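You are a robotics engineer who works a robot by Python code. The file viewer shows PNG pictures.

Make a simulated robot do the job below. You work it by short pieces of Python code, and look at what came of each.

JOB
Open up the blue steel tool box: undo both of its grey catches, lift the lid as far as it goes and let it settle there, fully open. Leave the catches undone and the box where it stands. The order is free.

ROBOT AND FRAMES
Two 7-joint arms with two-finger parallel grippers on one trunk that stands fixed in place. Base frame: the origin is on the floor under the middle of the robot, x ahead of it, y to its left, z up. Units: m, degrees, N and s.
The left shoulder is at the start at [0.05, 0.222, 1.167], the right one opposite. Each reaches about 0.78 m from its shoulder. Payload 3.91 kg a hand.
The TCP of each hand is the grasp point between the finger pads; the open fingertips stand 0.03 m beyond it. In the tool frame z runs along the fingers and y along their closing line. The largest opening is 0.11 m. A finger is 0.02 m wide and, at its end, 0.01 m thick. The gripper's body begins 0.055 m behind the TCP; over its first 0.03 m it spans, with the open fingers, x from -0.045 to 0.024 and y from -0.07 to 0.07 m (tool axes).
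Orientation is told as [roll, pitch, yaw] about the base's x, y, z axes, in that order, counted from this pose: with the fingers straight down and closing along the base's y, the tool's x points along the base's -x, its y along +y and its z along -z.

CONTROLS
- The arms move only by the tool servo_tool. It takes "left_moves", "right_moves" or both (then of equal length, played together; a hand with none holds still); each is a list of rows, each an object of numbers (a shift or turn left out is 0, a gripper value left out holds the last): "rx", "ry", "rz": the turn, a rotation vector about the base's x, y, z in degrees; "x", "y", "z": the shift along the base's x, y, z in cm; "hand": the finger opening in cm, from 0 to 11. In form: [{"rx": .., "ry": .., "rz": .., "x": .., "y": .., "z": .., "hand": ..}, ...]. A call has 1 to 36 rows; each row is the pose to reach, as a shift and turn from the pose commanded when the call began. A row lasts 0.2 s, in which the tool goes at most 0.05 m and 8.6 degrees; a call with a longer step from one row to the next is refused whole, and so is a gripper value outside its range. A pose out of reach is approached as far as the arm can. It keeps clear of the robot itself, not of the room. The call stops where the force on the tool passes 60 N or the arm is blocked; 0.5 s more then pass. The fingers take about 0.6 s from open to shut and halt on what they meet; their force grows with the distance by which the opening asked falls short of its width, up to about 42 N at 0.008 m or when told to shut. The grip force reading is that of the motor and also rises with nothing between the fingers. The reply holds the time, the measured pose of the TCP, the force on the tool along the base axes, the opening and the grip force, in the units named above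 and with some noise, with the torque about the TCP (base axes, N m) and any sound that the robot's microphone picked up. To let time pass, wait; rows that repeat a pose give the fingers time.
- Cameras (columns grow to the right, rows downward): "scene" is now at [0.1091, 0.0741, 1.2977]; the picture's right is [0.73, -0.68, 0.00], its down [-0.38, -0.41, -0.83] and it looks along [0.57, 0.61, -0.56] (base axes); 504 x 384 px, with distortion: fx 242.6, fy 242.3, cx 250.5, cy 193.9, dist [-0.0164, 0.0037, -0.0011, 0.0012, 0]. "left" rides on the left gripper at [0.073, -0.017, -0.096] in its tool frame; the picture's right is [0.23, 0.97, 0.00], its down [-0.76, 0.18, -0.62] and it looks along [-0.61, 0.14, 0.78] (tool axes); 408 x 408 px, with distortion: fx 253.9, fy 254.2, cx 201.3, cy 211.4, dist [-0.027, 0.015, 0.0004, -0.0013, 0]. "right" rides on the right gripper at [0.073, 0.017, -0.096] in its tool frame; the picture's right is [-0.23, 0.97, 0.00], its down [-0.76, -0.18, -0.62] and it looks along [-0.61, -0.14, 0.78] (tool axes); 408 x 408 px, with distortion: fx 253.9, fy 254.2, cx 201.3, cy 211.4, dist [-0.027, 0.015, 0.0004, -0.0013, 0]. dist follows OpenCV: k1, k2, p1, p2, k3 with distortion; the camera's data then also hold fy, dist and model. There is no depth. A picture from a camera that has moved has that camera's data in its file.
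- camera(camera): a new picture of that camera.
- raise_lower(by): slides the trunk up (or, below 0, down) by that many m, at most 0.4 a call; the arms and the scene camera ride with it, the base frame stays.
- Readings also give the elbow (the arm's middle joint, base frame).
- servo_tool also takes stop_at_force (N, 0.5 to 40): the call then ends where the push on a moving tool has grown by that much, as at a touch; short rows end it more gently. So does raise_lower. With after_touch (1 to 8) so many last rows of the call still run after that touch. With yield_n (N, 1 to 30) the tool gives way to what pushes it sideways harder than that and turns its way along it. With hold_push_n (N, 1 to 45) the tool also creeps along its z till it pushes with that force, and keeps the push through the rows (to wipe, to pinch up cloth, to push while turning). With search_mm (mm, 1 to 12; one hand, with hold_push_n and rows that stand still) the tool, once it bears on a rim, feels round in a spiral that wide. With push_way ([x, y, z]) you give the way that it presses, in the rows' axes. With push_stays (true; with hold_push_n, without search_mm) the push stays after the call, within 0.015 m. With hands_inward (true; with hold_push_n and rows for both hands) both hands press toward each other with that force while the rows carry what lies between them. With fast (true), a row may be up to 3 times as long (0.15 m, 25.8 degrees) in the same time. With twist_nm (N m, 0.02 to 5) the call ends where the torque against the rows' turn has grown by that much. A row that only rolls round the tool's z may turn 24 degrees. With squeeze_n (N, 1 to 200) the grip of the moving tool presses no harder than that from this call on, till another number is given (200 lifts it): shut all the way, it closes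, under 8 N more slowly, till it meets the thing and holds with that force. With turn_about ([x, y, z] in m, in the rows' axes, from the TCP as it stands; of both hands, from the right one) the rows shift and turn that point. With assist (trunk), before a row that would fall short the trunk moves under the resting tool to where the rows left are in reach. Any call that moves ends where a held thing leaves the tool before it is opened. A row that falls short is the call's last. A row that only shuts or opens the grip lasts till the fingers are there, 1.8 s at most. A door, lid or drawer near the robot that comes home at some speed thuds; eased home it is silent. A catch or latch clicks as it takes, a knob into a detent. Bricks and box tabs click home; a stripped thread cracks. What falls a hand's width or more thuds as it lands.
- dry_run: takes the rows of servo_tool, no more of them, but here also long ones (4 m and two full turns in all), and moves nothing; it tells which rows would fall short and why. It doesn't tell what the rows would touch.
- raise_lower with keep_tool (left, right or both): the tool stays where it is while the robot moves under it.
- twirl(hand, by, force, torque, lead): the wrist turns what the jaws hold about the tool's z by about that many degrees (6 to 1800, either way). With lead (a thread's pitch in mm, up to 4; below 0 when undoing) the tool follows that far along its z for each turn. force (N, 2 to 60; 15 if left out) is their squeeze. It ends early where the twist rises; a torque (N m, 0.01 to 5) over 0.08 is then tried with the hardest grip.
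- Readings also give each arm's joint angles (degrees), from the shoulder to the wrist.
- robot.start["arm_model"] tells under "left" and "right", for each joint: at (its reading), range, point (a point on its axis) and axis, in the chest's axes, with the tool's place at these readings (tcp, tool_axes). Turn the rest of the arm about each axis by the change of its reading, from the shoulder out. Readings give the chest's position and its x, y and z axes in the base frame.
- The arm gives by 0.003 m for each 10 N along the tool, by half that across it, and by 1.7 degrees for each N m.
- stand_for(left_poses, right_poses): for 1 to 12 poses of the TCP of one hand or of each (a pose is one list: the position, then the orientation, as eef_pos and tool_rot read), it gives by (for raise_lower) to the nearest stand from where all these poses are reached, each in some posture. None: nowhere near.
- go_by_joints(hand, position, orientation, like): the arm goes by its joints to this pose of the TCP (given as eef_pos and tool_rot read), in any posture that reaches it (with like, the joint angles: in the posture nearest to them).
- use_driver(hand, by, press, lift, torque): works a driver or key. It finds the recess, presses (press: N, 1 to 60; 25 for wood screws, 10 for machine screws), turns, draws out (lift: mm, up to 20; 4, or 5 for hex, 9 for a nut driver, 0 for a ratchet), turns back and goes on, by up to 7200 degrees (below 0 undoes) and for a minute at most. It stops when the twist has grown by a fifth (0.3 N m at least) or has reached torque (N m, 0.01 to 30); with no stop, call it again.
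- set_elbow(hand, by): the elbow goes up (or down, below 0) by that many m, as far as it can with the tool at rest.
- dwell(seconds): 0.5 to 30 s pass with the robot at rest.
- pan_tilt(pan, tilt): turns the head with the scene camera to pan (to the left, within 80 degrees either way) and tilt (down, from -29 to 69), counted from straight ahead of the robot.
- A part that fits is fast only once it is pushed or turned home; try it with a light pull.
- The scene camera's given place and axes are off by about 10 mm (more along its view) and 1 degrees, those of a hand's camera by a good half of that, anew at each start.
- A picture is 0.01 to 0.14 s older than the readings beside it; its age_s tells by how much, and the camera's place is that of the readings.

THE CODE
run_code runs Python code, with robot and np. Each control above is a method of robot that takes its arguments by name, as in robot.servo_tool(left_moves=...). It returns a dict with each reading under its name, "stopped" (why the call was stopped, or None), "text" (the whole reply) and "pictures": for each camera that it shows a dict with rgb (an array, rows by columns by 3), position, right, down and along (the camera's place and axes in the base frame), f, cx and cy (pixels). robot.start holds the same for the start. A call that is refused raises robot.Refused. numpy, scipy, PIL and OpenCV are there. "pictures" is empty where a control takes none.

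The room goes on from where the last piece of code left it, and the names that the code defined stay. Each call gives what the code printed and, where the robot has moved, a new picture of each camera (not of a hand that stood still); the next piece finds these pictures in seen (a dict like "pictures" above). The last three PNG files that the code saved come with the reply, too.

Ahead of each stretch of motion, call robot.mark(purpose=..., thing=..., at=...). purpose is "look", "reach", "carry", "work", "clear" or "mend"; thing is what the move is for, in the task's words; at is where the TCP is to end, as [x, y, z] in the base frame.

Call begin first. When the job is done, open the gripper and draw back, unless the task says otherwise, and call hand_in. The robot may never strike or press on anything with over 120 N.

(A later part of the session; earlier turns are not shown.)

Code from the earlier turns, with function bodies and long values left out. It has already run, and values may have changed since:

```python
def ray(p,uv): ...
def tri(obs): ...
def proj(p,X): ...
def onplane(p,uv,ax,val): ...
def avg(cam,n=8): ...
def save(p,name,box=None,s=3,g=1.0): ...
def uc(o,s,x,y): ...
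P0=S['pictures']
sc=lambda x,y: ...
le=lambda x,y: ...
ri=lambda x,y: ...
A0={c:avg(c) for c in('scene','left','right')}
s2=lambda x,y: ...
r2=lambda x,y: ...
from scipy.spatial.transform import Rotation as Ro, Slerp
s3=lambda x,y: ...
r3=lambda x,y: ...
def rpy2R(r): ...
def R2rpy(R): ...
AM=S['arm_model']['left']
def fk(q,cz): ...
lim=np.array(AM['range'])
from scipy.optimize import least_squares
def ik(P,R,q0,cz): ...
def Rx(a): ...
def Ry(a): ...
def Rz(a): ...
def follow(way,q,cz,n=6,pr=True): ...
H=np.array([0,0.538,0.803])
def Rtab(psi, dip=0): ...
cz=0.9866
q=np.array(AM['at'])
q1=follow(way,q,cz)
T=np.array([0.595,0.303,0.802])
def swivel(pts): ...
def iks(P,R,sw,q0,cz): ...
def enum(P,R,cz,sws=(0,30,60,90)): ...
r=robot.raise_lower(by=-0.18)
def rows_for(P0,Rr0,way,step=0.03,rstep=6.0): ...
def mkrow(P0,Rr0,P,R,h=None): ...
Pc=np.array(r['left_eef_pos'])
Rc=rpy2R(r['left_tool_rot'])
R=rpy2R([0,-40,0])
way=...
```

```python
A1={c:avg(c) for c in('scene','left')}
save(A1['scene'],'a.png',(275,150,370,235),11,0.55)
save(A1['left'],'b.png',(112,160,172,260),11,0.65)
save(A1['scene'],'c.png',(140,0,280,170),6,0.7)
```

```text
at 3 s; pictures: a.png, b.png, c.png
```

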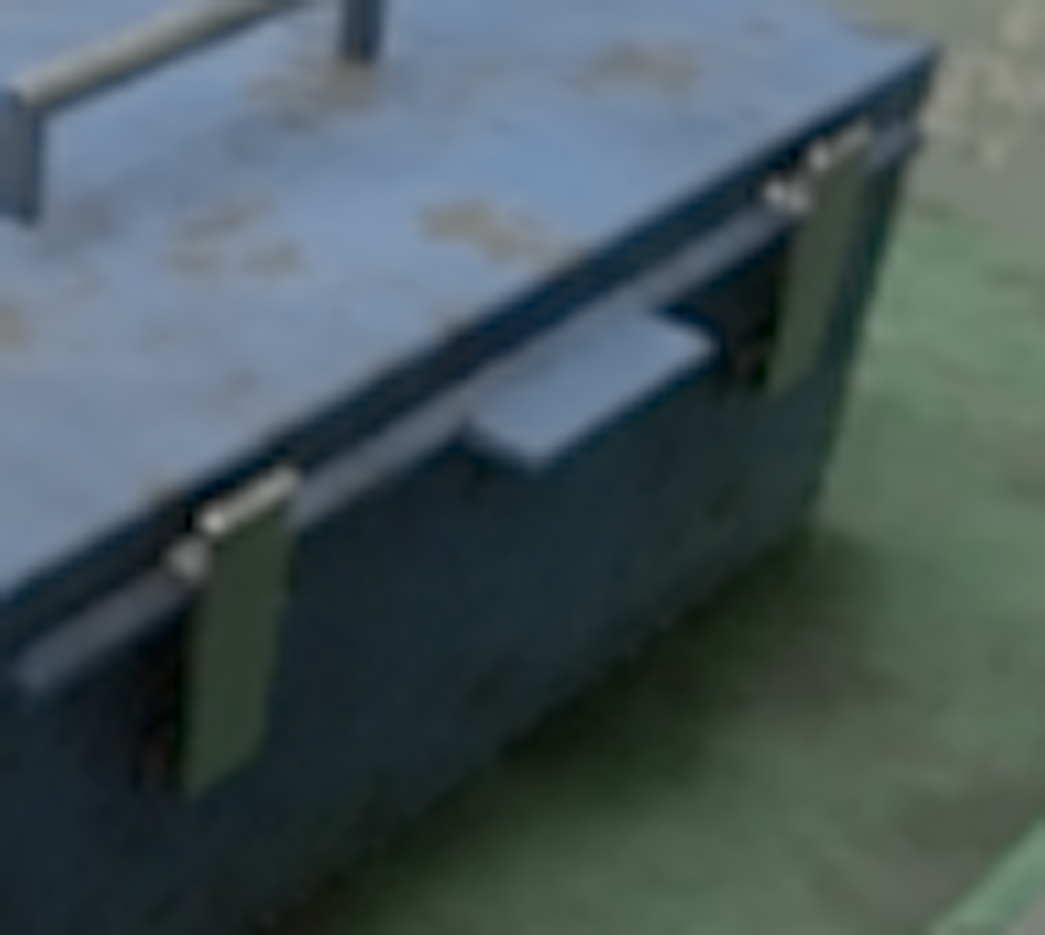

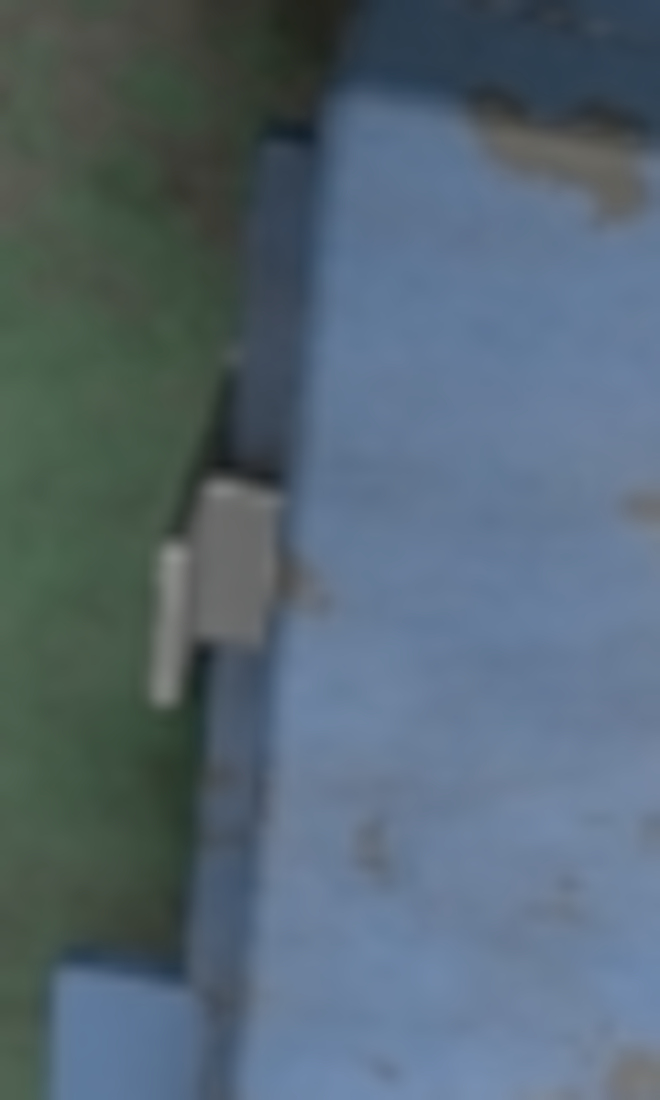

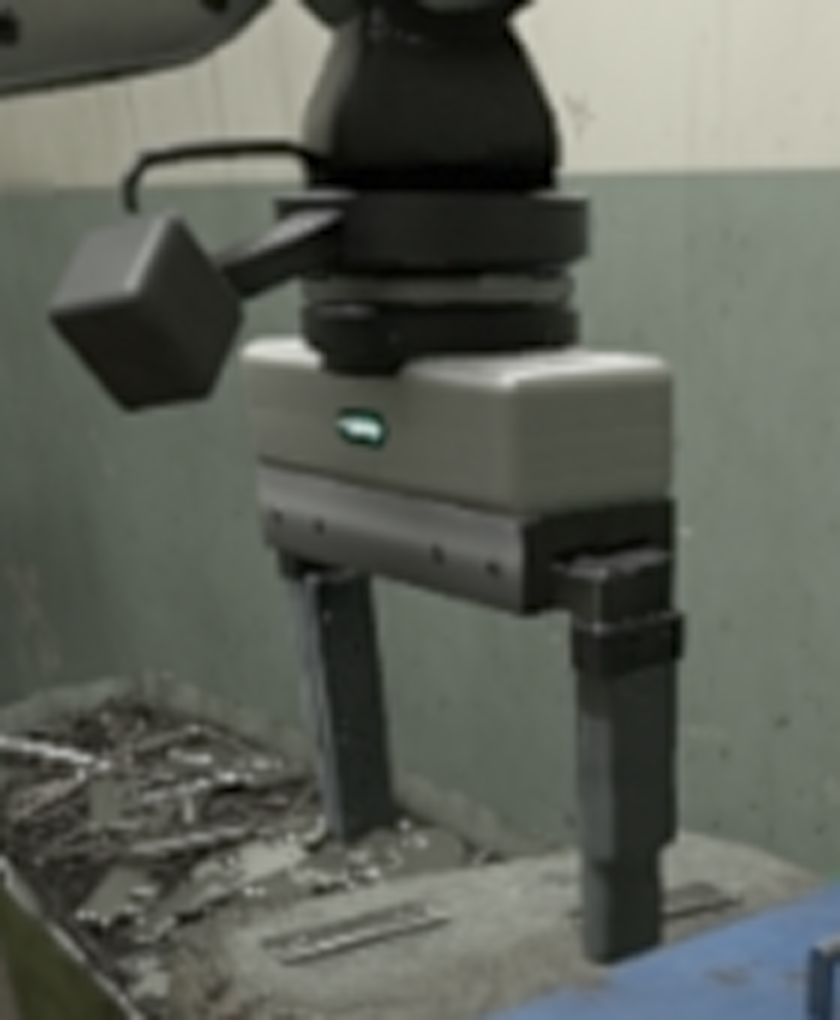

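```python
s4=lambda x,y:(A1['scene'],uc((275,150),11,x,y))
l4=lambda x,y:(A1['left'],uc((112,160),11,x,y))
l2=lambda x,y:(A0['left'],uc((135,135),24,x,y))
obs=dict(topnear=[s4(210,523),l4(176,541),l2(338,368)],topfar=[s4(290,475),l4(163,708),l2(310,680)],
 hookin_near=[s4(170,555),l4(283,492),l2(503,330)],hookin_far=[l4(263,648),l2(468,610)],B=[l4(328,85),le(305,235),sc(379,579)],
 tab1=[s4(537,462),l4(53,963),le(192,584)],bot=[s4(192,800),l4(228,352),s2(275,742)],lip=[s4(35,690),l4(262,137),s2(160,712)])
for n,o in obs.items(): print(n,*tri(o), tri([a for a in o if a[0]['f']>250])[0] if sum(a[0]['f']>250 for a in o)>1 else '')
for z in (0.818,0.822,0.826):
    print(z,'plate',onplane(*l4(162,541),2,z),onplane(*l4(190,545),2,z),onplane(*l4(177,708),2,z),'lid',onplane(*l4(328,85),2,z),onplane(*l4(287,545),2,z),onplane(*l4(238,1090),2,z))
for uv in((210,523),(290,475),(192,800),(818,155),(865,130),(770,402),(537,462),(718,342)): print(uv,onplane(*s4(*uv),1,0.324),onplane(*s4(*uv),2,0.825))
```

```text
topnear [0.473  0.3252 0.8226] [0.0026, 0.0008, 0.0023] [0.4768 0.3239 0.8188]
topfar [0.5002 0.3255 0.8221] [0.0034, 0.0009, 0.0026] [0.5046 0.3241 0.8187]
hookin_near [0.4743 0.3354 0.8086] [0.0019, 0.0005, 0.0015] [0.4768 0.3346 0.8062]
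hookin_far [0.5008 0.3347 0.8086] [0.0002, 0.0002] [0.5008 0.3347 0.8086]
B [0.4067 0.3379 0.824 ] [0.0008, 0.0014, 0.002] [0.4087 0.3374 0.822 ]
tab1 [0.5719 0.3093 0.8022] [0.0047, 0.0017, 0.0031] [0.5767 0.3076 0.8001]
bot [0.4756 0.3222 0.7586] [0.0073, 0.0135, 0.0064] 
lip [0.4246 0.3294 0.8041] [0.001, 0.0028, 0.0023] 
0.818 plate [0.4781 0.3231 0.818 ] [0.478  0.3264 0.818 ] [0.505  0.3263 0.818 ] lid [0.4112 0.3374 0.818 ] [0.4753 0.3379 0.818 ] [0.5769 0.3385 0.818 ]
0.822 plate [0.4747 0.3239 0.822 ] [0.4746 0.3271 0.822 ] [0.5012 0.327  0.822 ] lid [0.4088 0.3379 0.822 ] [0.4719 0.3384 0.822 ] [0.5721 0.339  0.822 ]
0.826 plate [0.4713 0.3246 0.826 ] [0.4712 0.3278 0.826 ] [0.4974 0.3277 0.826 ] lid [0.4064 0.3384 0.826 ] [0.4686 0.3389 0.826 ] [0.5672 0.3395 0.826 ]
(210, 523) [0.4677 0.324  0.8241] [0.4666 0.3233 0.825 ]
(290, 475) [0.493  0.324  0.8239] [0.4916 0.3231 0.825 ]
(192, 800) [0.4732 0.324  0.7506] [0.3994 0.2734 0.825 ]
(818, 155) [0.7041 0.324  0.8228] [0.6997 0.3222 0.825 ]
(865, 130) [0.7282 0.324  0.8216] [0.721  0.3211 0.825 ]
(770, 402) [0.7126 0.324  0.7479] [0.5868 0.2719 0.825 ]
(537, 462) [0.5933 0.324  0.7823] [0.5317 0.2922 0.825 ]
(718, 342) [0.6731 0.324  0.7821] [0.601  0.2921 0.825 ]
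at 3 s; pictures: none, as the robot has not moved
```

```python
RC=rpy2R([0,-40,0]);OFF=RC@[0.01,0,0.03]
P=np.array([0.48,0.3157,0.875])-OFF
qq,e=iks(P,RC,55,np.array([31,60,-18,123,50,-85,37.]),cz);print(P,qq,e)
q0=np.array(r['left_joint angles'])
for s in np.linspace(0,1,6): print(fk(q0+(qq-q0)*s,cz)[0])
robot.mark(purpose="reach",thing="near grey catch",at=P.tolist())
r=robot.go_by_joints(hand="left",position=P.tolist(),orientation=[0,-40,0],like=qq.tolist())
def show(r):
    print('stopped',r['stopped'])
    print('\n'.join(l for l in r['text'].split('\n') if not l.startswith(('right_','chest axes','head','trunk'))))
show(r);Pc,Rc=P.copy(),RC.copy()
```

```text
[0.4684 0.3157 0.9044] [ 42.5712  58.5456 -17.502  122.4485  56.1383 -95.7137  36.3719] 2.2831992378834407e-13
[0.3244 0.3896 0.9887]
[0.3357 0.4181 0.9536]
[0.3582 0.4241 0.9199]
[0.3913 0.4077 0.896 ]
[0.4306 0.3706 0.8892]
[0.4684 0.3157 0.9044]
stopped None
clock: 5.2
left_eef_pos: [0.469, 0.3161, 0.9047]
left_tool_rot: [0.2, -39.9, 0.0]
left_contact_force: [0.5, -0.4, -1.2]
left_wrist_torque: [0.04, 0.01, 0.02]
left_finger_gap: 0.1101
left_grasp_force: 0.1
left_joint angles: [54.8, 68.7, -35.0, 122.2, 62.3, -86.1, 42.5]
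left_elbow: [0.1558, 0.4933, 0.9308]
chest position: [0.0002, 0.0002, 0.9844]
at 5 s; pictures: scene, left
```

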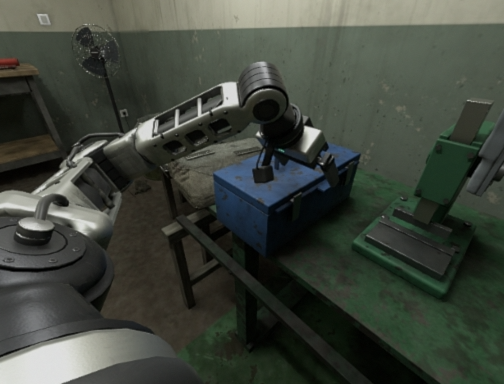

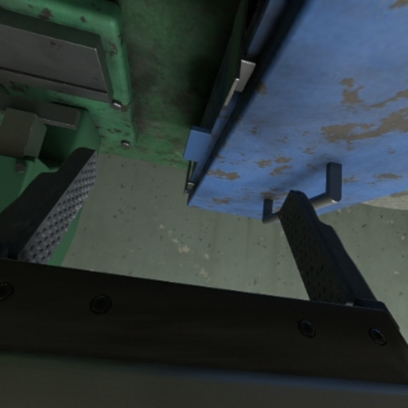

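```python
A2={c:avg(c) for c in('scene','left')}
save(A2['left'],'a.png',(205,0,285,130),8,0.55)
save(A2['left'],'b.png',(170,115,230,215),10,0.55)
save(A1['left'],'c.png',(60,130,330,230),5,0.7)
p=A1['left']
# fingertip corners as the camera data predict them
Rm=rpy2R([0,-0.2,0.1]);Pm=np.array([0.324,0.3891,0.9883])
for y in(-.055,.055):
    for x in(.01,-.01): 
        uv=proj(p,Pm+Rm@[x,y,0.03])[0];print(x,y,uv,(uv-[60,130]+.5)*5)
p=A2['left'];print(p['position'])
for X in([0.4746,0.3239,0.822],[0.4746,0.3271,0.822],[0.501,0.3271,0.822],[0.475,0.3384,0.822],[0.475,0.3354,0.808],[0.807,0.3394,0.822]):
    uv=proj(p,np.array(X))[0];print(X,uv,(uv-[205,0]+.5)*8)
```

```text
0.01 -0.055 [100.2713 136.0379] [203.8566  32.6893]
-0.01 -0.055 [100.7029 169.7655] [206.0143 201.3276]
0.01 0.055 [298.3148 178.2864] [1194.074  243.932]
-0.01 0.055 [283.6428 205.4403] [1120.714   379.7014]
[0.3526 0.2981 0.9321]
[0.4746, 0.3239, 0.822] [234.5681  72.8387] [240.5446 586.7095]
[0.4746, 0.3271, 0.822] [239.8603  74.2691] [282.8822 598.153 ]
[0.501, 0.3271, 0.822] [227.2506 101.6187] [182.0047 816.9497]
[0.475, 0.3384, 0.822] [257.9972  79.7303] [427.9774 641.8422]
[0.475, 0.3354, 0.808] [255.4071  58.4928] [407.2565 471.9425]
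[0.807, 0.3394, 0.822] [187.7711 202.7591] [-133.8313 1626.0727]
at 5 s; pictures: a.png, b.png, c.png
```

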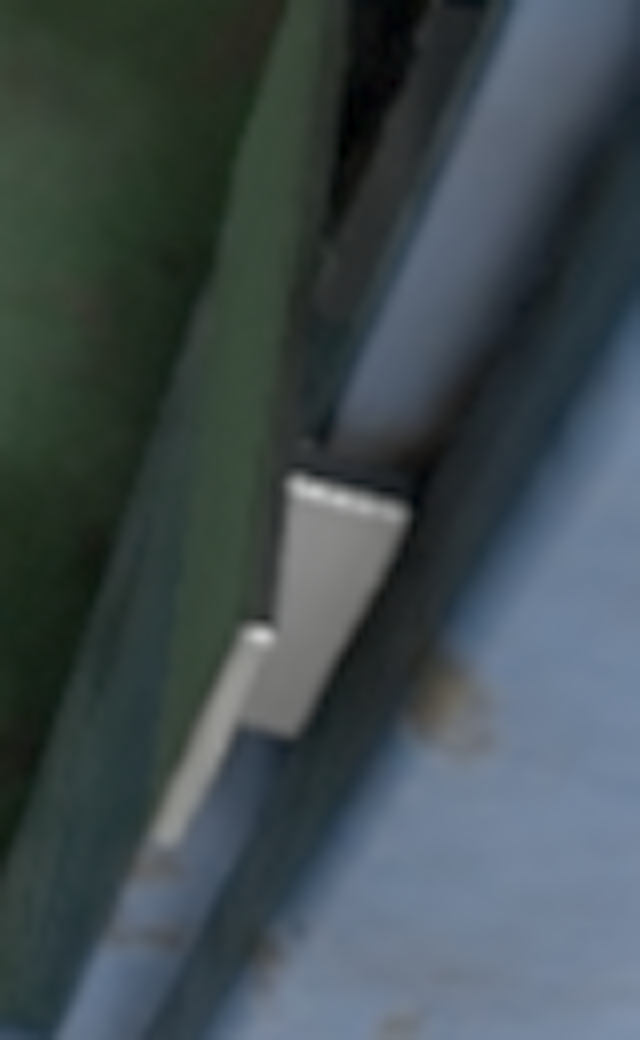

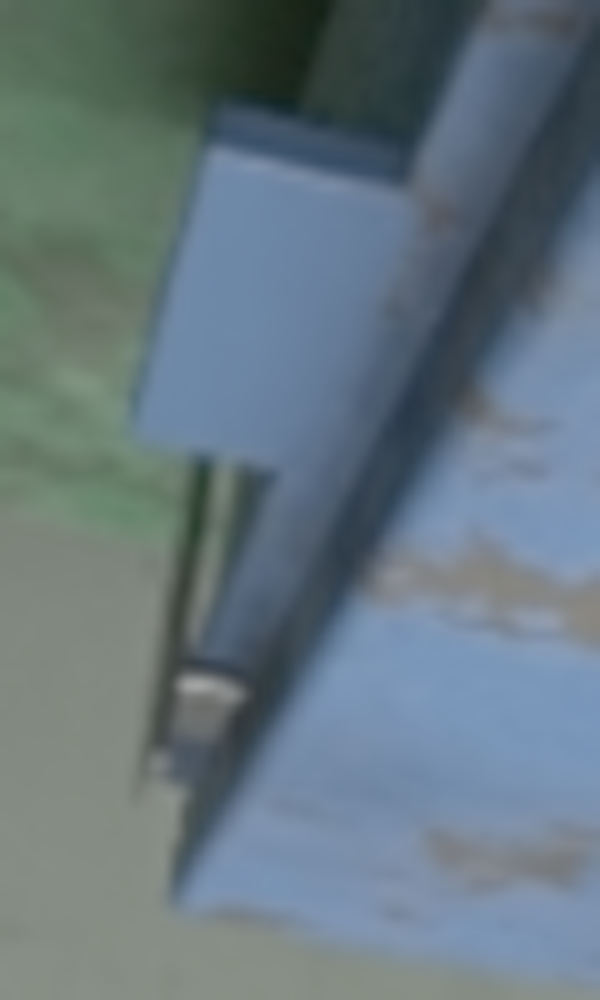

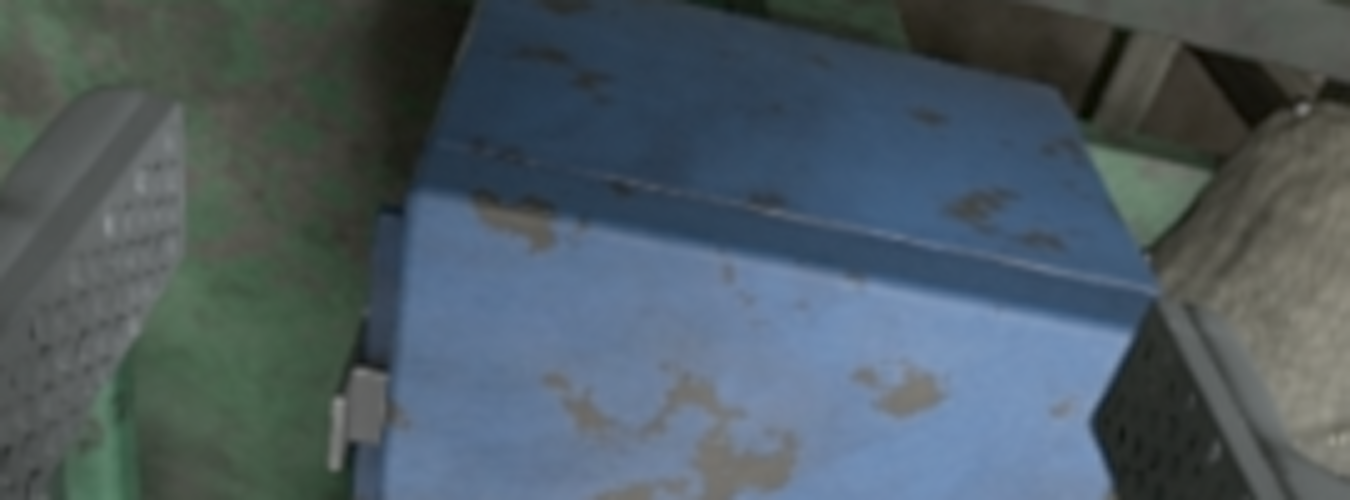

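```python
l5=lambda x,y:(A2['left'],uc((205,0),8,x,y))
l6=lambda x,y:(A2['left'],uc((170,115),10,x,y))
l7=lambda x,y:(A1['left'],uc((60,130),5,x,y))
for d in(P0,A0,A1,A2):
    for k in d: d[k]['name']=k
OB=dict(A=[sc(142,385),le(840,358)],B=[sc(379,579),le(305,235),ri(526,186),l4(328,85)],C=[sc(786,266),le(210,972),l6(172,905),s4(940,45)],D=[sc(552,154),le(570,1025)],
 Bbot=[sc(368,757),le(350,127),ri(315,142)],
 tab1=[sc(617,475),le(192,584),ri(342,622),s4(537,462),l4(53,963),l6(210,146)],tab2=[sc(686,417),le(182,709),ri(320,762),s4(718,342),l6(133,438)],
 topnear=[s4(210,523),l4(176,541),l2(338,368),l5(260,627)],topfar=[s4(290,475),l4(163,708),l2(310,680),l5(164,845)],
 hookin_near=[s4(170,555),l4(283,492),l2(503,330),l5(411,503)],hookin_far=[l4(263,648),l2(468,610),l5(296,740)])
FO=[(A1['left'],Pm,Rm,-1,1,0.11,l7(183,105)[1]),(A1['left'],Pm,Rm,-1,-1,0.11,l7(185,255)[1]),(A1['left'],Pm,Rm,1,1,0.11,l7(1157,298)[1]),(A1['left'],Pm,Rm,1,-1,0.11,l7(1092,425)[1])]
def corr(p,e):
    M=np.stack([p['right'],p['down'],p['along']],1);q=dict(p)
    q['position']=np.array(p['position'])+M@e[:3];M2=M@Ro.from_rotvec(e[3:6]).as_matrix()
    q['right'],q['down'],q['along']=M2.T;return q
def BA():
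    names=list(OB);X0=np.array([tri(OB[n])[0] for n in names]);ci=dict(left=0,scene=6,right=12)
    def f(v):
        res=[]
        for i,n in enumerate(names):
            for p,uv in OB[n]:
                j=ci[p['name']];res+=list((proj(corr(p,v[j:j+6]),v[20+3*i:23+3*i])[0]-uv)/0.6)
        for p,Pm,Rm,sy,sx,gap,uv in FO:
            res+=list((proj(corr(p,v[:6]),Pm+Rm@[sx*v[18],sy*gap/2,v[19]])[0]-uv)/0.8)
        res+=list(v[0:3]/0.004)+list(v[3:6]/0.008)+list(v[6:9]/0.008)+list(v[9:12]/0.013)+list(v[12:15]/0.004)+list(v[15:18]/0.008)+[(v[18]-0.01)/0.002,(v[19]-0.03)/0.002]
        return np.array(res)
    s=least_squares(f,np.r_[np.zeros(18),0.01,0.03,X0.ravel()],x_scale=0.01)
    v=s.x;print('rms',np.sqrt(np.mean(s.fun**2)),'max',np.abs(s.fun).max());print(v[:18].reshape(3,6),v[18:20])
    sd=np.sqrt(np.diag(np.linalg.inv(s.jac.T@s.jac)))
    for i,n in enumerate(names): print(n,v[20+3*i:23+3*i],sd[20+3*i:23+3*i])
    return {k:v[j:j+6] for k,j in ci.items()},{n:v[20+3*i:23+3*i] for i,n in enumerate(names)}
E,X=BA()
pc=corr(A2['left'],E['left'])
for uv in((274,629),(245,624),(440,640),(640,320),(230,1000)): print(uv,onplane(pc,l5(*uv)[1],2,X['B'][2]),onplane(pc,l5(*uv)[1],2,X['topnear'][2]))
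```

```text
rms 0.39372874004072256 max 1.1341065496306681
[[ 0.0025 -0.0045 -0.0042  0.0011  0.0036  0.0048]
 [-0.0026  0.0038 -0.0078  0.0064 -0.004  -0.0071]
 [ 0.0011 -0.0003 -0.0014  0.0014  0.0051 -0.0003]] [0.0095 0.0279]
A [0.4012 0.5373 0.8212] [0.0027 0.003  0.0057]
B [0.4011 0.3401 0.8225] [0.0017 0.0007 0.0025]
C [0.7962 0.3408 0.823 ] [0.0039 0.0012 0.0016]
D [0.7955 0.5392 0.825 ] [0.0092 0.0041 0.007 ]
Bbot [0.4033 0.3417 0.6682] [0.0024 0.0015 0.0047]
tab1 [0.5642 0.3114 0.8046] [0.0024 0.0006 0.0015]
tab2 [0.636  0.3119 0.8043] [0.0027 0.0008 0.0014]
topnear [0.4668 0.3271 0.8228] [0.002  0.0005 0.0018]
topfar [0.4937 0.3275 0.8223] [0.0021 0.0005 0.0016]
hookin_near [0.4679 0.3375 0.8081] [0.002  0.0006 0.0019]
hookin_far [0.492  0.3373 0.8105] [0.0023 0.0006 0.0019]
(274, 629) [0.467  0.3281 0.8225] [0.4667 0.3281 0.8228]
(245, 624) [0.4673 0.3261 0.8225] [0.4669 0.326  0.8228]
(440, 640) [0.464  0.3393 0.8225] [0.4637 0.3392 0.8228]
(640, 320) [0.4369 0.34   0.8225] [0.4366 0.3399 0.8228]
(230, 1000) [0.5132 0.3394 0.8225] [0.5127 0.3393 0.8228]
at 5 s; pictures: none, as the robot has not moved
```

```python
OFF=RC@[0.01,0,0.029]
def go(way,step=0.03,rstep=6.0,**kw):
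    global Pc,Rc,r
    rows=rows_for(Pc,Rc,way,step,rstep)
    r=robot.servo_tool(left_moves=rows,**kw)
    if r['stopped'] or kw.get('yield_n'): Pc,Rc=np.array(r['left_eef_pos']),rpy2R(r['left_tool_rot'])
    else: Pc,Rc=np.array(way[-1][0],float),way[-1][1]
    show(r);print('cmd',Pc);return r
P=np.array([0.479,0.3170,0.827])-OFF
robot.mark(purpose="reach",thing="near grey catch",at=(P-[0,0,0.015]).tolist())
go([(P,RC,2.4)],step=0.012)
A3={c:avg(c) for c in('left',)}
save(A3['left'],'a.png',(150,70,280,220),7,0.55)
```

```text
stopped None
clock: 6.6
left_eef_pos: [0.4688, 0.3183, 0.8549]
left_tool_rot: [0.2, -39.9, -0.3]
left_contact_force: [0.0, -0.2, -0.2]
left_wrist_torque: [0.0, 0.03, 0.04]
left_finger_gap: 0.0239
left_grasp_force: 0.0
left_joint angles: [46.3, 71.5, -36.9, 123.8, 57.2, -77.3, 44.6]
left_elbow: [0.1357, 0.5026, 0.9211]
left joints allow a turn about the tool's z of: [220.0, -170.0]
chest position: [0.0002, 0.0002, 0.9844]
cmd [0.468  0.317  0.8556]
at 7 s; pictures: scene, left, a.png
```

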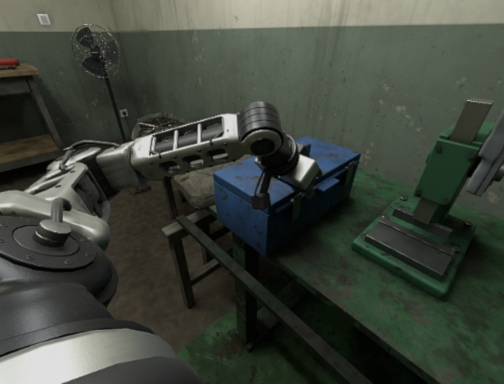

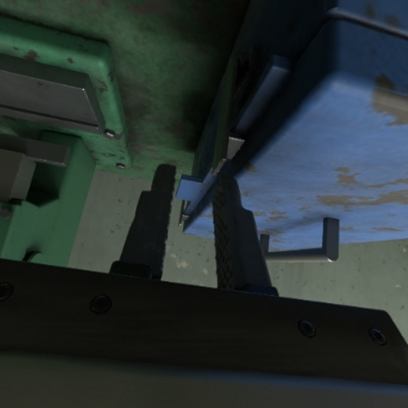

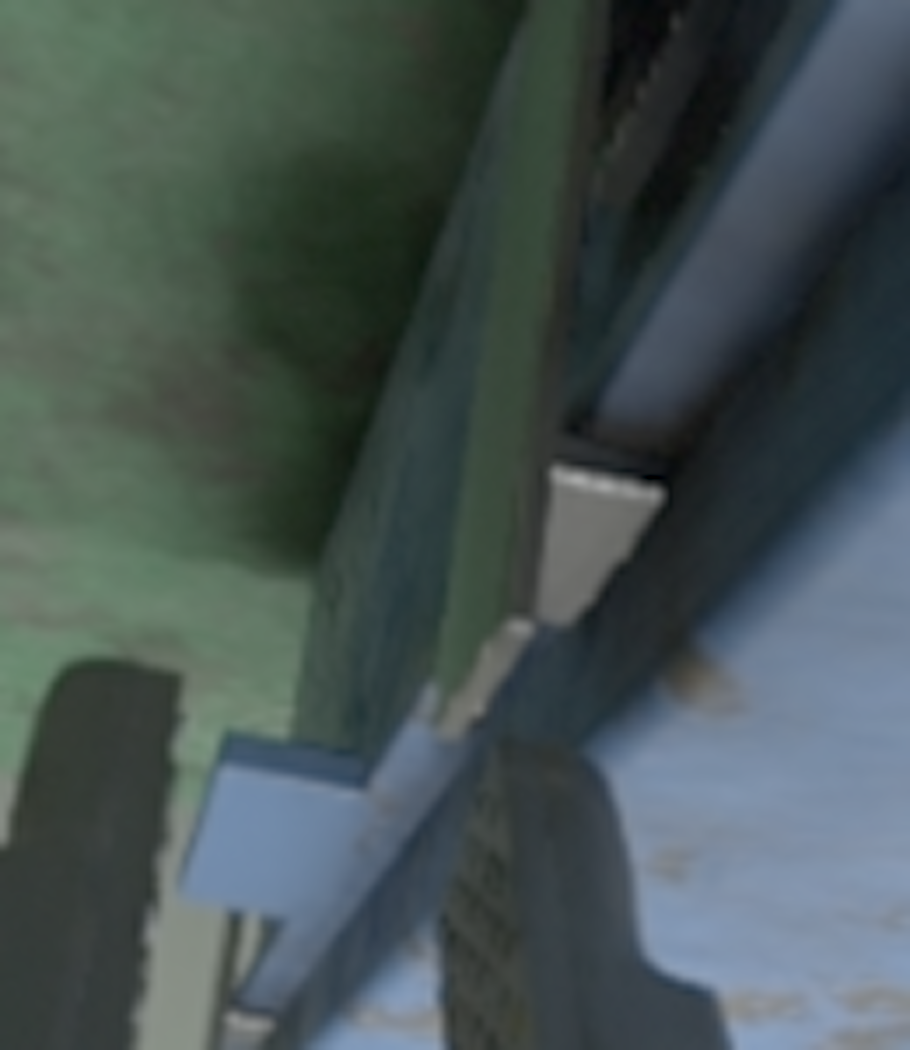

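```python
A3['left']['name']='left'
l8=lambda x,y:(A3['left'],uc((150,70),7,x,y))
OB['topnear'].append(l8(521,619));OB['topfar'].append(l8(447,738));OB['hookin_near'].append(l8(668,487));OB['hookin_far'].append(l8(567,628));OB['tab1'].append(l8(221,762));OB['tab2'].append(l8(181,894))
Pm3,Rm3=np.array(r['left_eef_pos']),rpy2R(r['left_tool_rot'])
FO+= [(A3['left'],Pm3,Rm3,-1,1,0.0239,l8(182,676)[1]),(A3['left'],Pm3,Rm3,1,1,0.0239,l8(497,742)[1])]
E,X=BA()
pc=corr(A3['left'],E['left'])
for uv in((533,622),(508,617),(580,755),(680,640),(900,395)): print(uv,onplane(pc,l8(*uv)[1],2,X['topnear'][2]))
tipx=(Pm3+Rm3@[0.0095,0.012,0.028]);print(tipx)
for uv in((497,742),(600,770),(182,676),(55,670)): print(uv,onplane(pc,l8(*uv)[1],0,tipx[0]))
save(A3['left'],'a.png',(205,20,285,130),9,0.45)
for z in (0.75,0.755,0.76,0.77): print(z,(proj(pc,np.array([0.467,0.327,z]))[0]-[205,20]+.5)*9)
```

```text
rms 0.7189557623443762 max 5.190040272441401
[[ 0.003  -0.0043 -0.0043  0.0002  0.0047  0.0046]
 [-0.0024  0.0047 -0.0079  0.0081 -0.0047 -0.0083]
 [ 0.0011  0.     -0.0015  0.0005  0.0057 -0.0003]] [0.0097 0.0277]
A [0.4021 0.5391 0.8199] [0.0026 0.0028 0.0055]
B [0.402  0.3409 0.8217] [0.0015 0.0006 0.0023]
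C [0.7973 0.3421 0.8231] [0.0036 0.0011 0.0016]
D [0.7971 0.541  0.8247] [0.009  0.0039 0.007 ]
Bbot [0.4044 0.3428 0.6667] [0.0022 0.0014 0.0044]
tab1 [0.5656 0.3123 0.8039] [0.0018 0.0004 0.001 ]
tab2 [0.6375 0.3128 0.8038] [0.0022 0.0006 0.001 ]
topnear [0.4684 0.3282 0.8213] [0.0013 0.0004 0.0011]
topfar [0.4948 0.3285 0.8217] [0.0014 0.0004 0.0011]
hookin_near [0.4688 0.3386 0.8074] [0.0013 0.0004 0.0012]
hookin_far [0.4936 0.3383 0.8093] [0.0015 0.0004 0.0012]
(533, 622) [0.4682 0.3292 0.8213]
(508, 617) [0.4682 0.3272 0.8213]
(580, 755) [0.4933 0.3406 0.8213]
(680, 640) [0.4659 0.3401 0.8213]
(900, 395) [0.4296 0.3398 0.8213]
[0.4795 0.3303 0.8274]
(497, 742) [0.4795 0.33   0.827 ]
(600, 770) [0.4795 0.3388 0.8276]
(182, 676) [0.4795 0.304  0.8267]
(55, 670) [0.4795 0.2942 0.8283]
0.75 [290.1052 236.9719]
0.755 [282.0097 299.7579]
0.76 [273.7879 363.5026]
0.77 [256.9451 493.9984]
at 7 s; pictures: a.png
```

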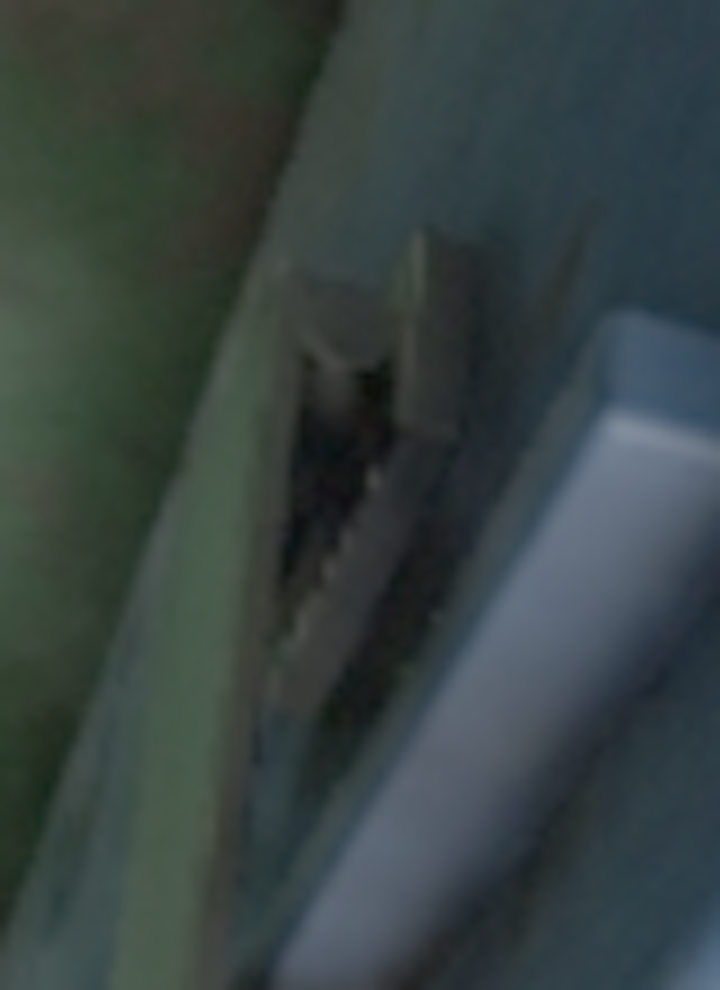

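```python
go([(Pc+[0,0.0002,-0.015],RC,None)],step=0.004,stop_at_force=6)
def arc(Pin,angs,rad=lambda t:0.0568+0.008*np.sin(t)):
    # Pin: commanded TCP with the fingertip in the slot
    out=[]
    for a in angs:
        t=np.radians(a);v=Rx(a)@[0,-0.003,rad(t)]-np.array([0,-0.003,rad(0)])
        out.append((Pin+v,RC,None))
    return out
if not r['stopped']:
    Pin1=Pc.copy();w=arc(Pin1,range(4,49,4))
    robot.mark(purpose="work",thing="near grey catch",at=w[-1][0].tolist())
    go(w,stop_at_force=15)
save(avg('left',4),'a.png',(130,40,330,240),5,0.55)
```

```text
stopped stopped in row 4 (left hand): the force on the tool changed by as much as was asked; the commanded pose now lies on the row's line, as far along as the tool got
clock: 7.8
left_eef_pos: [0.4678, 0.3169, 0.8517]
left_tool_rot: [0.2, -39.9, -0.3]
left_contact_force: [-0.7, -0.4, 1.3]
left_wrist_torque: [0.02, -0.01, -0.01]
left_finger_gap: 0.0239
left_grasp_force: 0.1
left_joint angles: [45.7, 71.6, -37.0, 123.8, 56.7, -76.7, 44.7]
left_elbow: [0.1357, 0.5026, 0.9211]
left joints allow a turn about the tool's z of: [220.0, -170.0]
chest position: [0.0001, 0.0002, 0.9843]
stopped in row 4 (left hand): the force on the tool changed by as much as was asked; the commanded pose now lies on the row's line, as far along as the tool got
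cmd [0.4678 0.3169 0.8517]
at 8 s; pictures: scene, left, a.png
```

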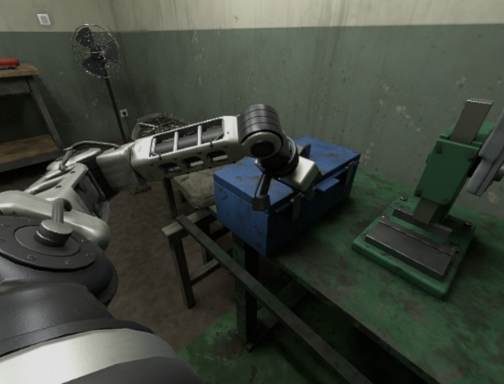

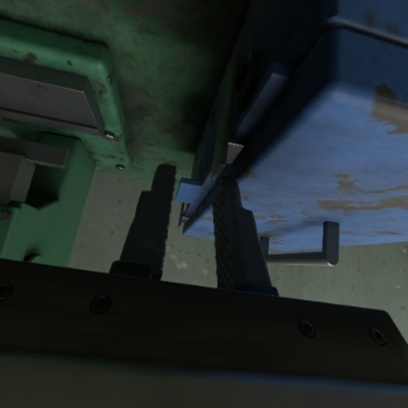

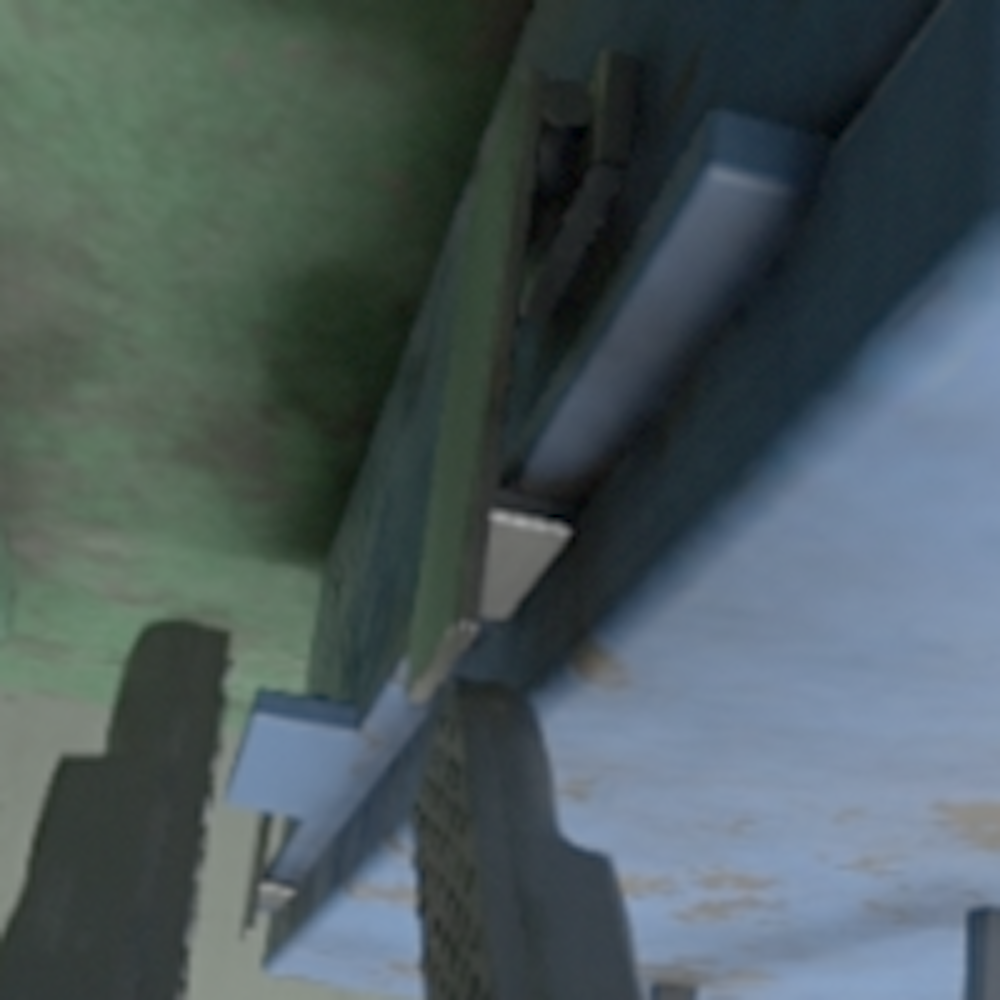

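```python
A4={'left':avg('left',16)};A4['left']['name']='left'
save(A4['left'],'a.png',(200,135,260,205),15,0.5)
save(A4['left'],'b.png',(140,150,270,220),8,0.5)
rr=[robot.camera(camera='left') for i in range(20)]
print(rr[0].keys())
for k in('left_eef_pos','left_contact_force','left_wrist_torque','left_finger_gap'):
    if k in rr[0]: print(k,np.mean([a[k] for a in rr],0),np.std([a[k] for a in rr],0))
```

```text
dict_keys(['stopped', 'text', 'taken', 'pictures'])
at 8 s; pictures: a.png, b.png
```

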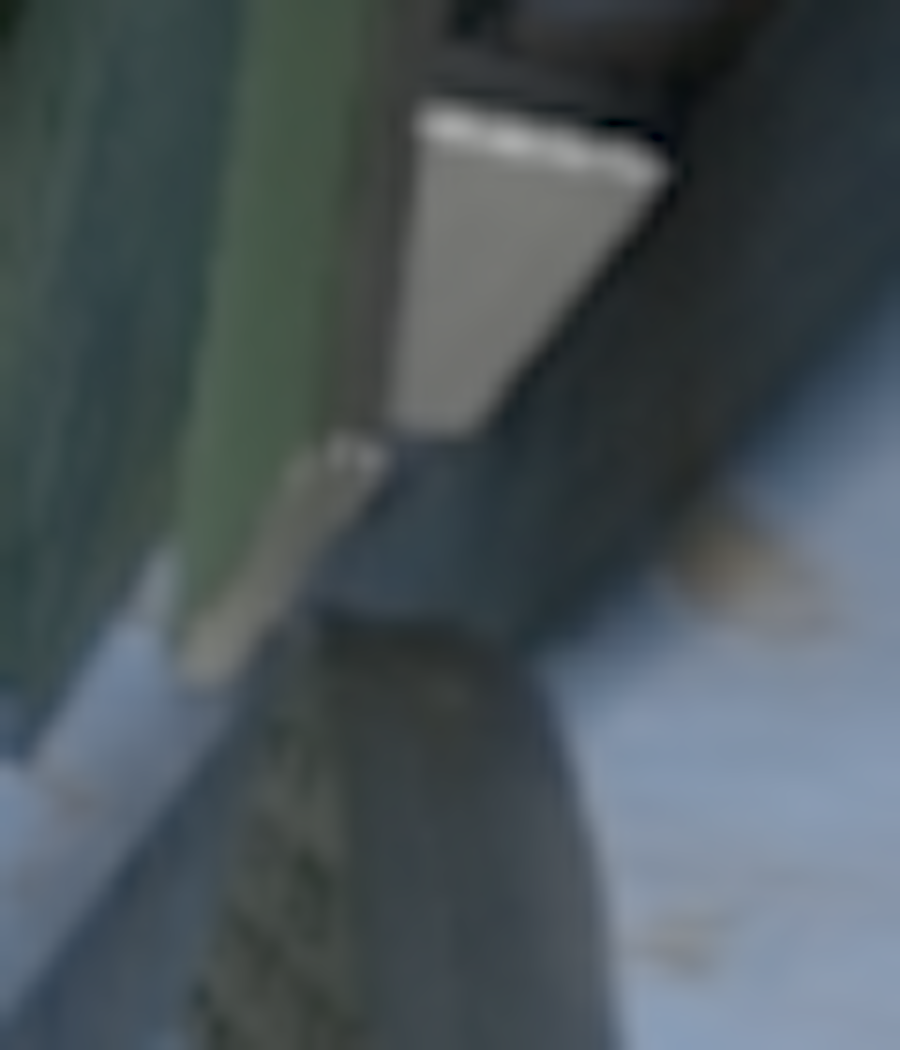

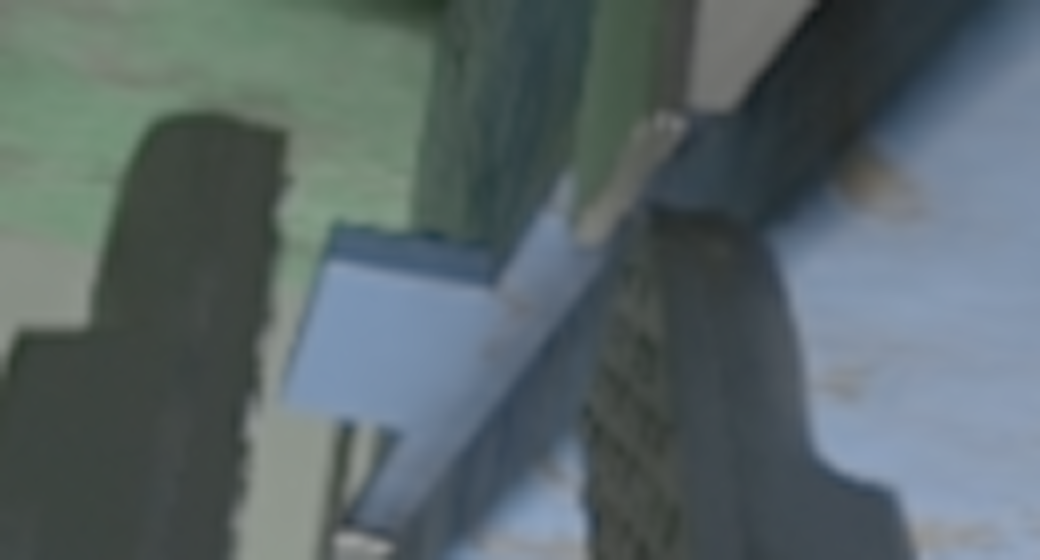

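```python
save(A4['left'],'a.png',(225,40,310,100),12,0.45)
pc=corr(A4['left'],E['left']);print(pc['position'],A4['left']['position']-A3['left']['position'])
u=lambda x,y:uc((200,135),15,x,y)
for n,uv in dict(plate_in_top=(388,450),plate_out_top=(315,440),hook_plate=(415,105),hook_end=(672,160)).items(): print(n,onplane(pc,u(*uv),0,0.4684))
for n,uv in dict(pad=(315,620),back=(590,680)).items(): print(n,onplane(pc,u(*uv),0,0.479))
for z in (0.8215,):
    for uv in((560,640),(700,490),(900,290)): print(onplane(pc,u(*uv),2,z))
```

```text
[0.3451 0.3017 0.8758] [-0.0003  0.     -0.0031]
plate_in_top [0.4684 0.3296 0.8216]
plate_out_top [0.4684 0.3269 0.8218]
hook_plate [0.4684 0.329  0.8083]
hook_end [0.4684 0.3388 0.8082]
pad [0.479  0.33   0.8243]
back [0.479  0.341  0.8245]
[0.4833 0.3408 0.8215]
[0.4666 0.3406 0.8215]
[0.449  0.3407 0.8215]
at 8 s; pictures: a.png
```

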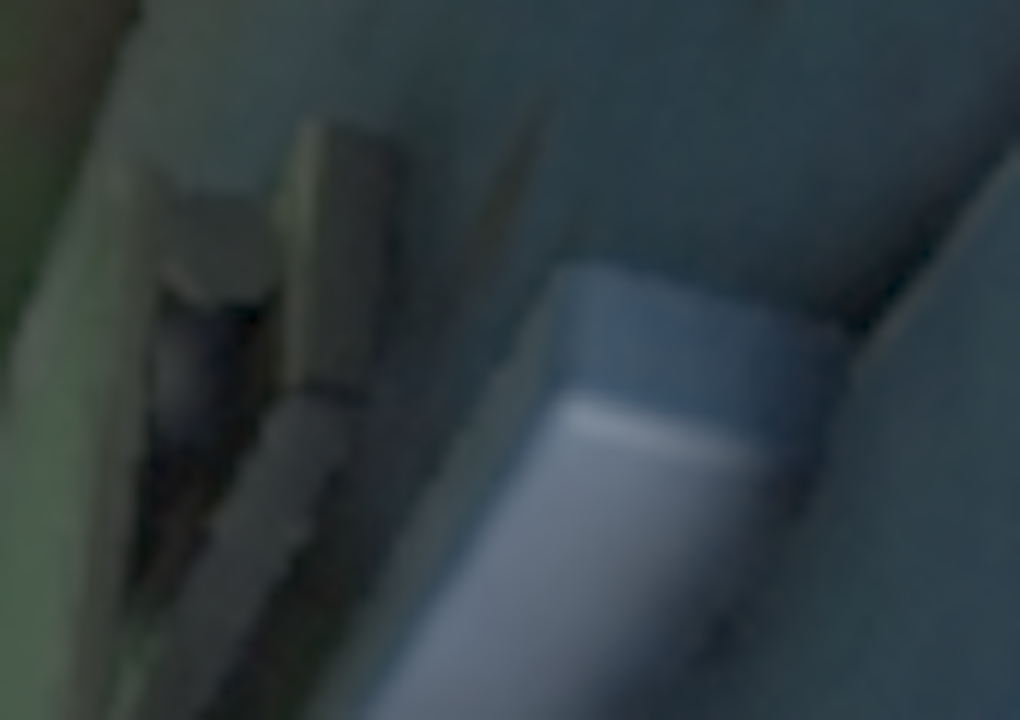

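```python
CT=np.array([0.01,0.012,0.030])
Pc=np.array([0.468,0.3171,0.8517]);Rc=RC.copy()
def tipP(x,y,z,roll,h=None):
    R=Rx(roll)@RC;return (np.array([x,y,z])-R@CT,R,h)
def onarc(th,roll,hy=0.3318,hz=0.7558):
    rad=0.058+0.0065*np.sin(np.radians(max(0,th-roll)))
    v=Rx(th)@[0,-0.003,rad];return hy+v[1],hz+v[2]
c0=Pc+Rc@CT;print(c0,[np.round(onarc(t,18),4) for t in(8,16,30,50)])
x1=c0[0]
w=[tipP(x1,c0[1]+0.001,c0[2]+0.0005,9),tipP(x1,c0[1]+0.0012,c0[2]-0.0005,18),tipP(x1,c0[1]+0.001,c0[2]-0.003,18)]
robot.mark(purpose="reach",thing="near grey catch",at=w[-1][0].tolist())
go(w,rstep=4.6,stop_at_force=10)
if not r['stopped']:
    w=[tipP(x1,c0[1]+a/1000,c0[2]+b/1000,18) for a,b in((-1,-3.6),(-3,-4.6),(-5.5,-6.8))]+[tipP(x1,*onarc(t,18),18) for t in range(9,52,4)]
    robot.mark(purpose="work",thing="near grey catch",at=w[-1][0].tolist())
    go(w,stop_at_force=18)
save(avg('left',4),'a.png',(130,40,380,260),4,0.55)
```

```text
[0.4796 0.3291 0.8223] [array([0.3208, 0.8128]), array([0.3129, 0.8107]), array([0.2995, 0.8057]), array([0.2828, 0.793 ])]
stopped None
clock: 9.3
left_eef_pos: [0.4686, 0.3098, 0.8437]
left_tool_rot: [23.1, -37.6, -14.7]
left_contact_force: [-0.1, -0.2, 0.6]
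left_wrist_torque: [0.03, -0.01, 0.01]
left_finger_gap: 0.0239
left_grasp_force: 0.1
left_joint angles: [50.8, 63.2, -45.4, 126.5, 39.7, -92.5, 41.4]
left_elbow: [0.1734, 0.4838, 0.9032]
left joints allow a turn about the tool's z of: [220.0, -210.0]
chest position: [0.0002, 0.0002, 0.9845]
cmd [0.468  0.3096 0.8436]
stopped None
clock: 12.5
left_eef_pos: [0.4675, 0.2628, 0.8173]
left_tool_rot: [23.1, -37.7, -14.6]
left_contact_force: [-0.3, 0.9, -0.1]
left_wrist_torque: [0.0, 0.0, 0.01]
left_finger_gap: 0.0239
left_grasp_force: 0.1
left_joint angles: [50.2, 54.3, -50.5, 127.0, 31.9, -97.7, 46.1]
left_elbow: [0.2017, 0.4545, 0.877]
left joints allow a turn about the tool's z of: [240.0, -190.0]
chest position: [0.0002, 0.0002, 0.9844]
cmd [0.468 0.263 0.818]
at 13 s; pictures: scene, left, a.png
```

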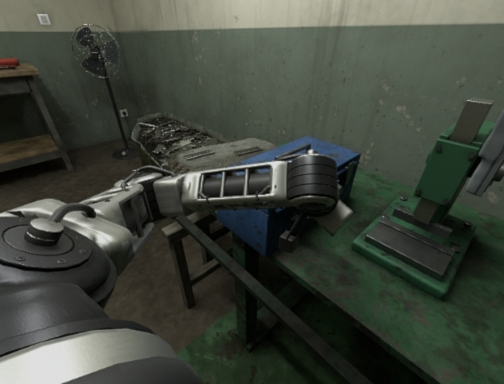

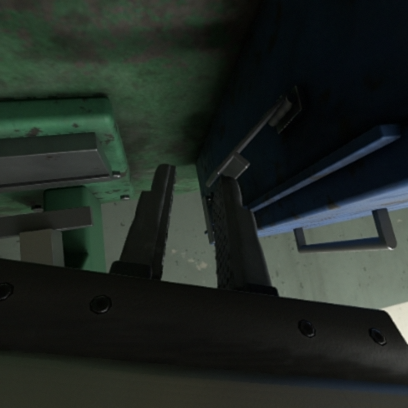

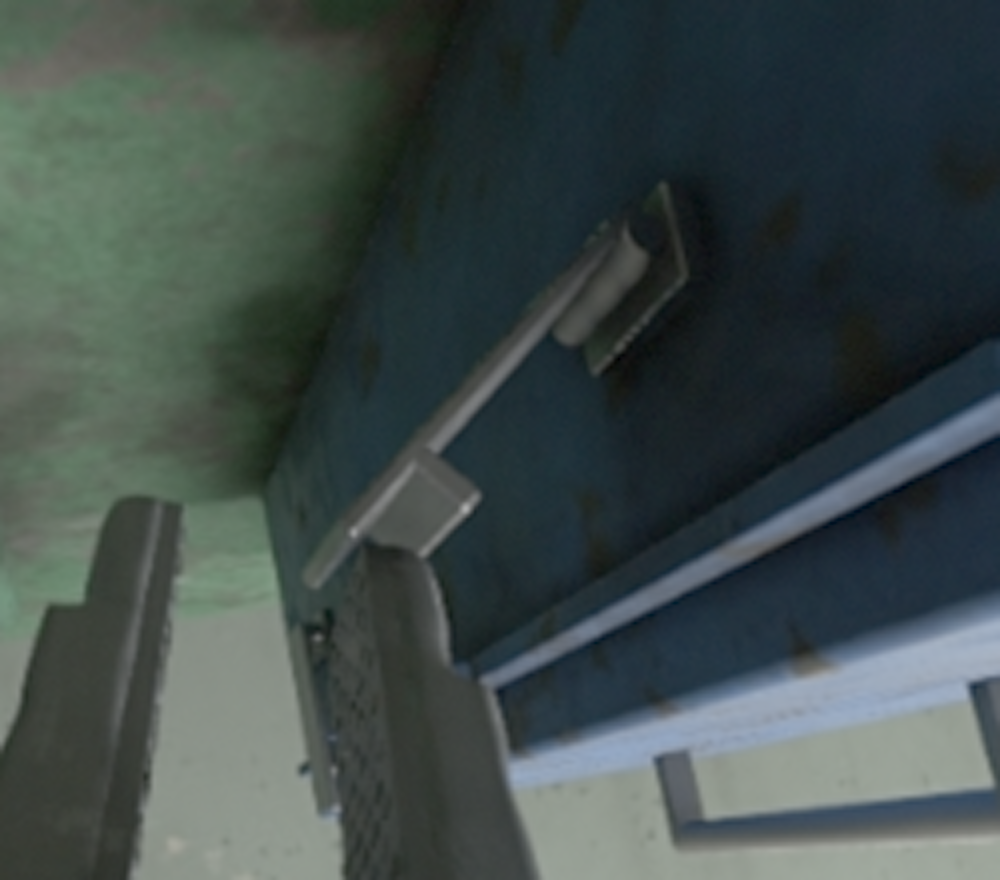

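```python
w=[tipP(x1,*onarc(t,18),18) for t in range(53,90,4)]
robot.mark(purpose="work",thing="near grey catch",at=w[-1][0].tolist())
go(w,stop_at_force=5)
A5={'left':avg('left',6)};A5['left']['name']='left'
save(A5['left'],'a.png',(130,60,400,300),4,0.55)
c=np.array(r['left_eef_pos'])+rpy2R(r['left_tool_rot'])@CT;print(c,np.degrees(np.arctan2(0.3318-c[1],c[2]-0.7558))-3)
```

```text
stopped None
clock: 15.0
left_eef_pos: [0.4687, 0.2469, 0.7782]
left_tool_rot: [23.1, -37.7, -14.6]
left_contact_force: [1.2, -0.3, 0.8]
left_wrist_torque: [-0.01, 0.01, -0.03]
left_finger_gap: 0.0239
left_grasp_force: 0.0
left_joint angles: [46.2, 51.3, -54.4, 125.2, 25.0, -95.3, 48.9]
left_elbow: [0.203, 0.4429, 0.8575]
left joints allow a turn about the tool's z of: [260.0, -190.0]
chest position: [0.0002, 0.0002, 0.9844]
cmd [0.468  0.2471 0.7782]
[0.4803 0.2674 0.754 ] 88.62303232448731
at 15 s; pictures: scene, left, a.png
```

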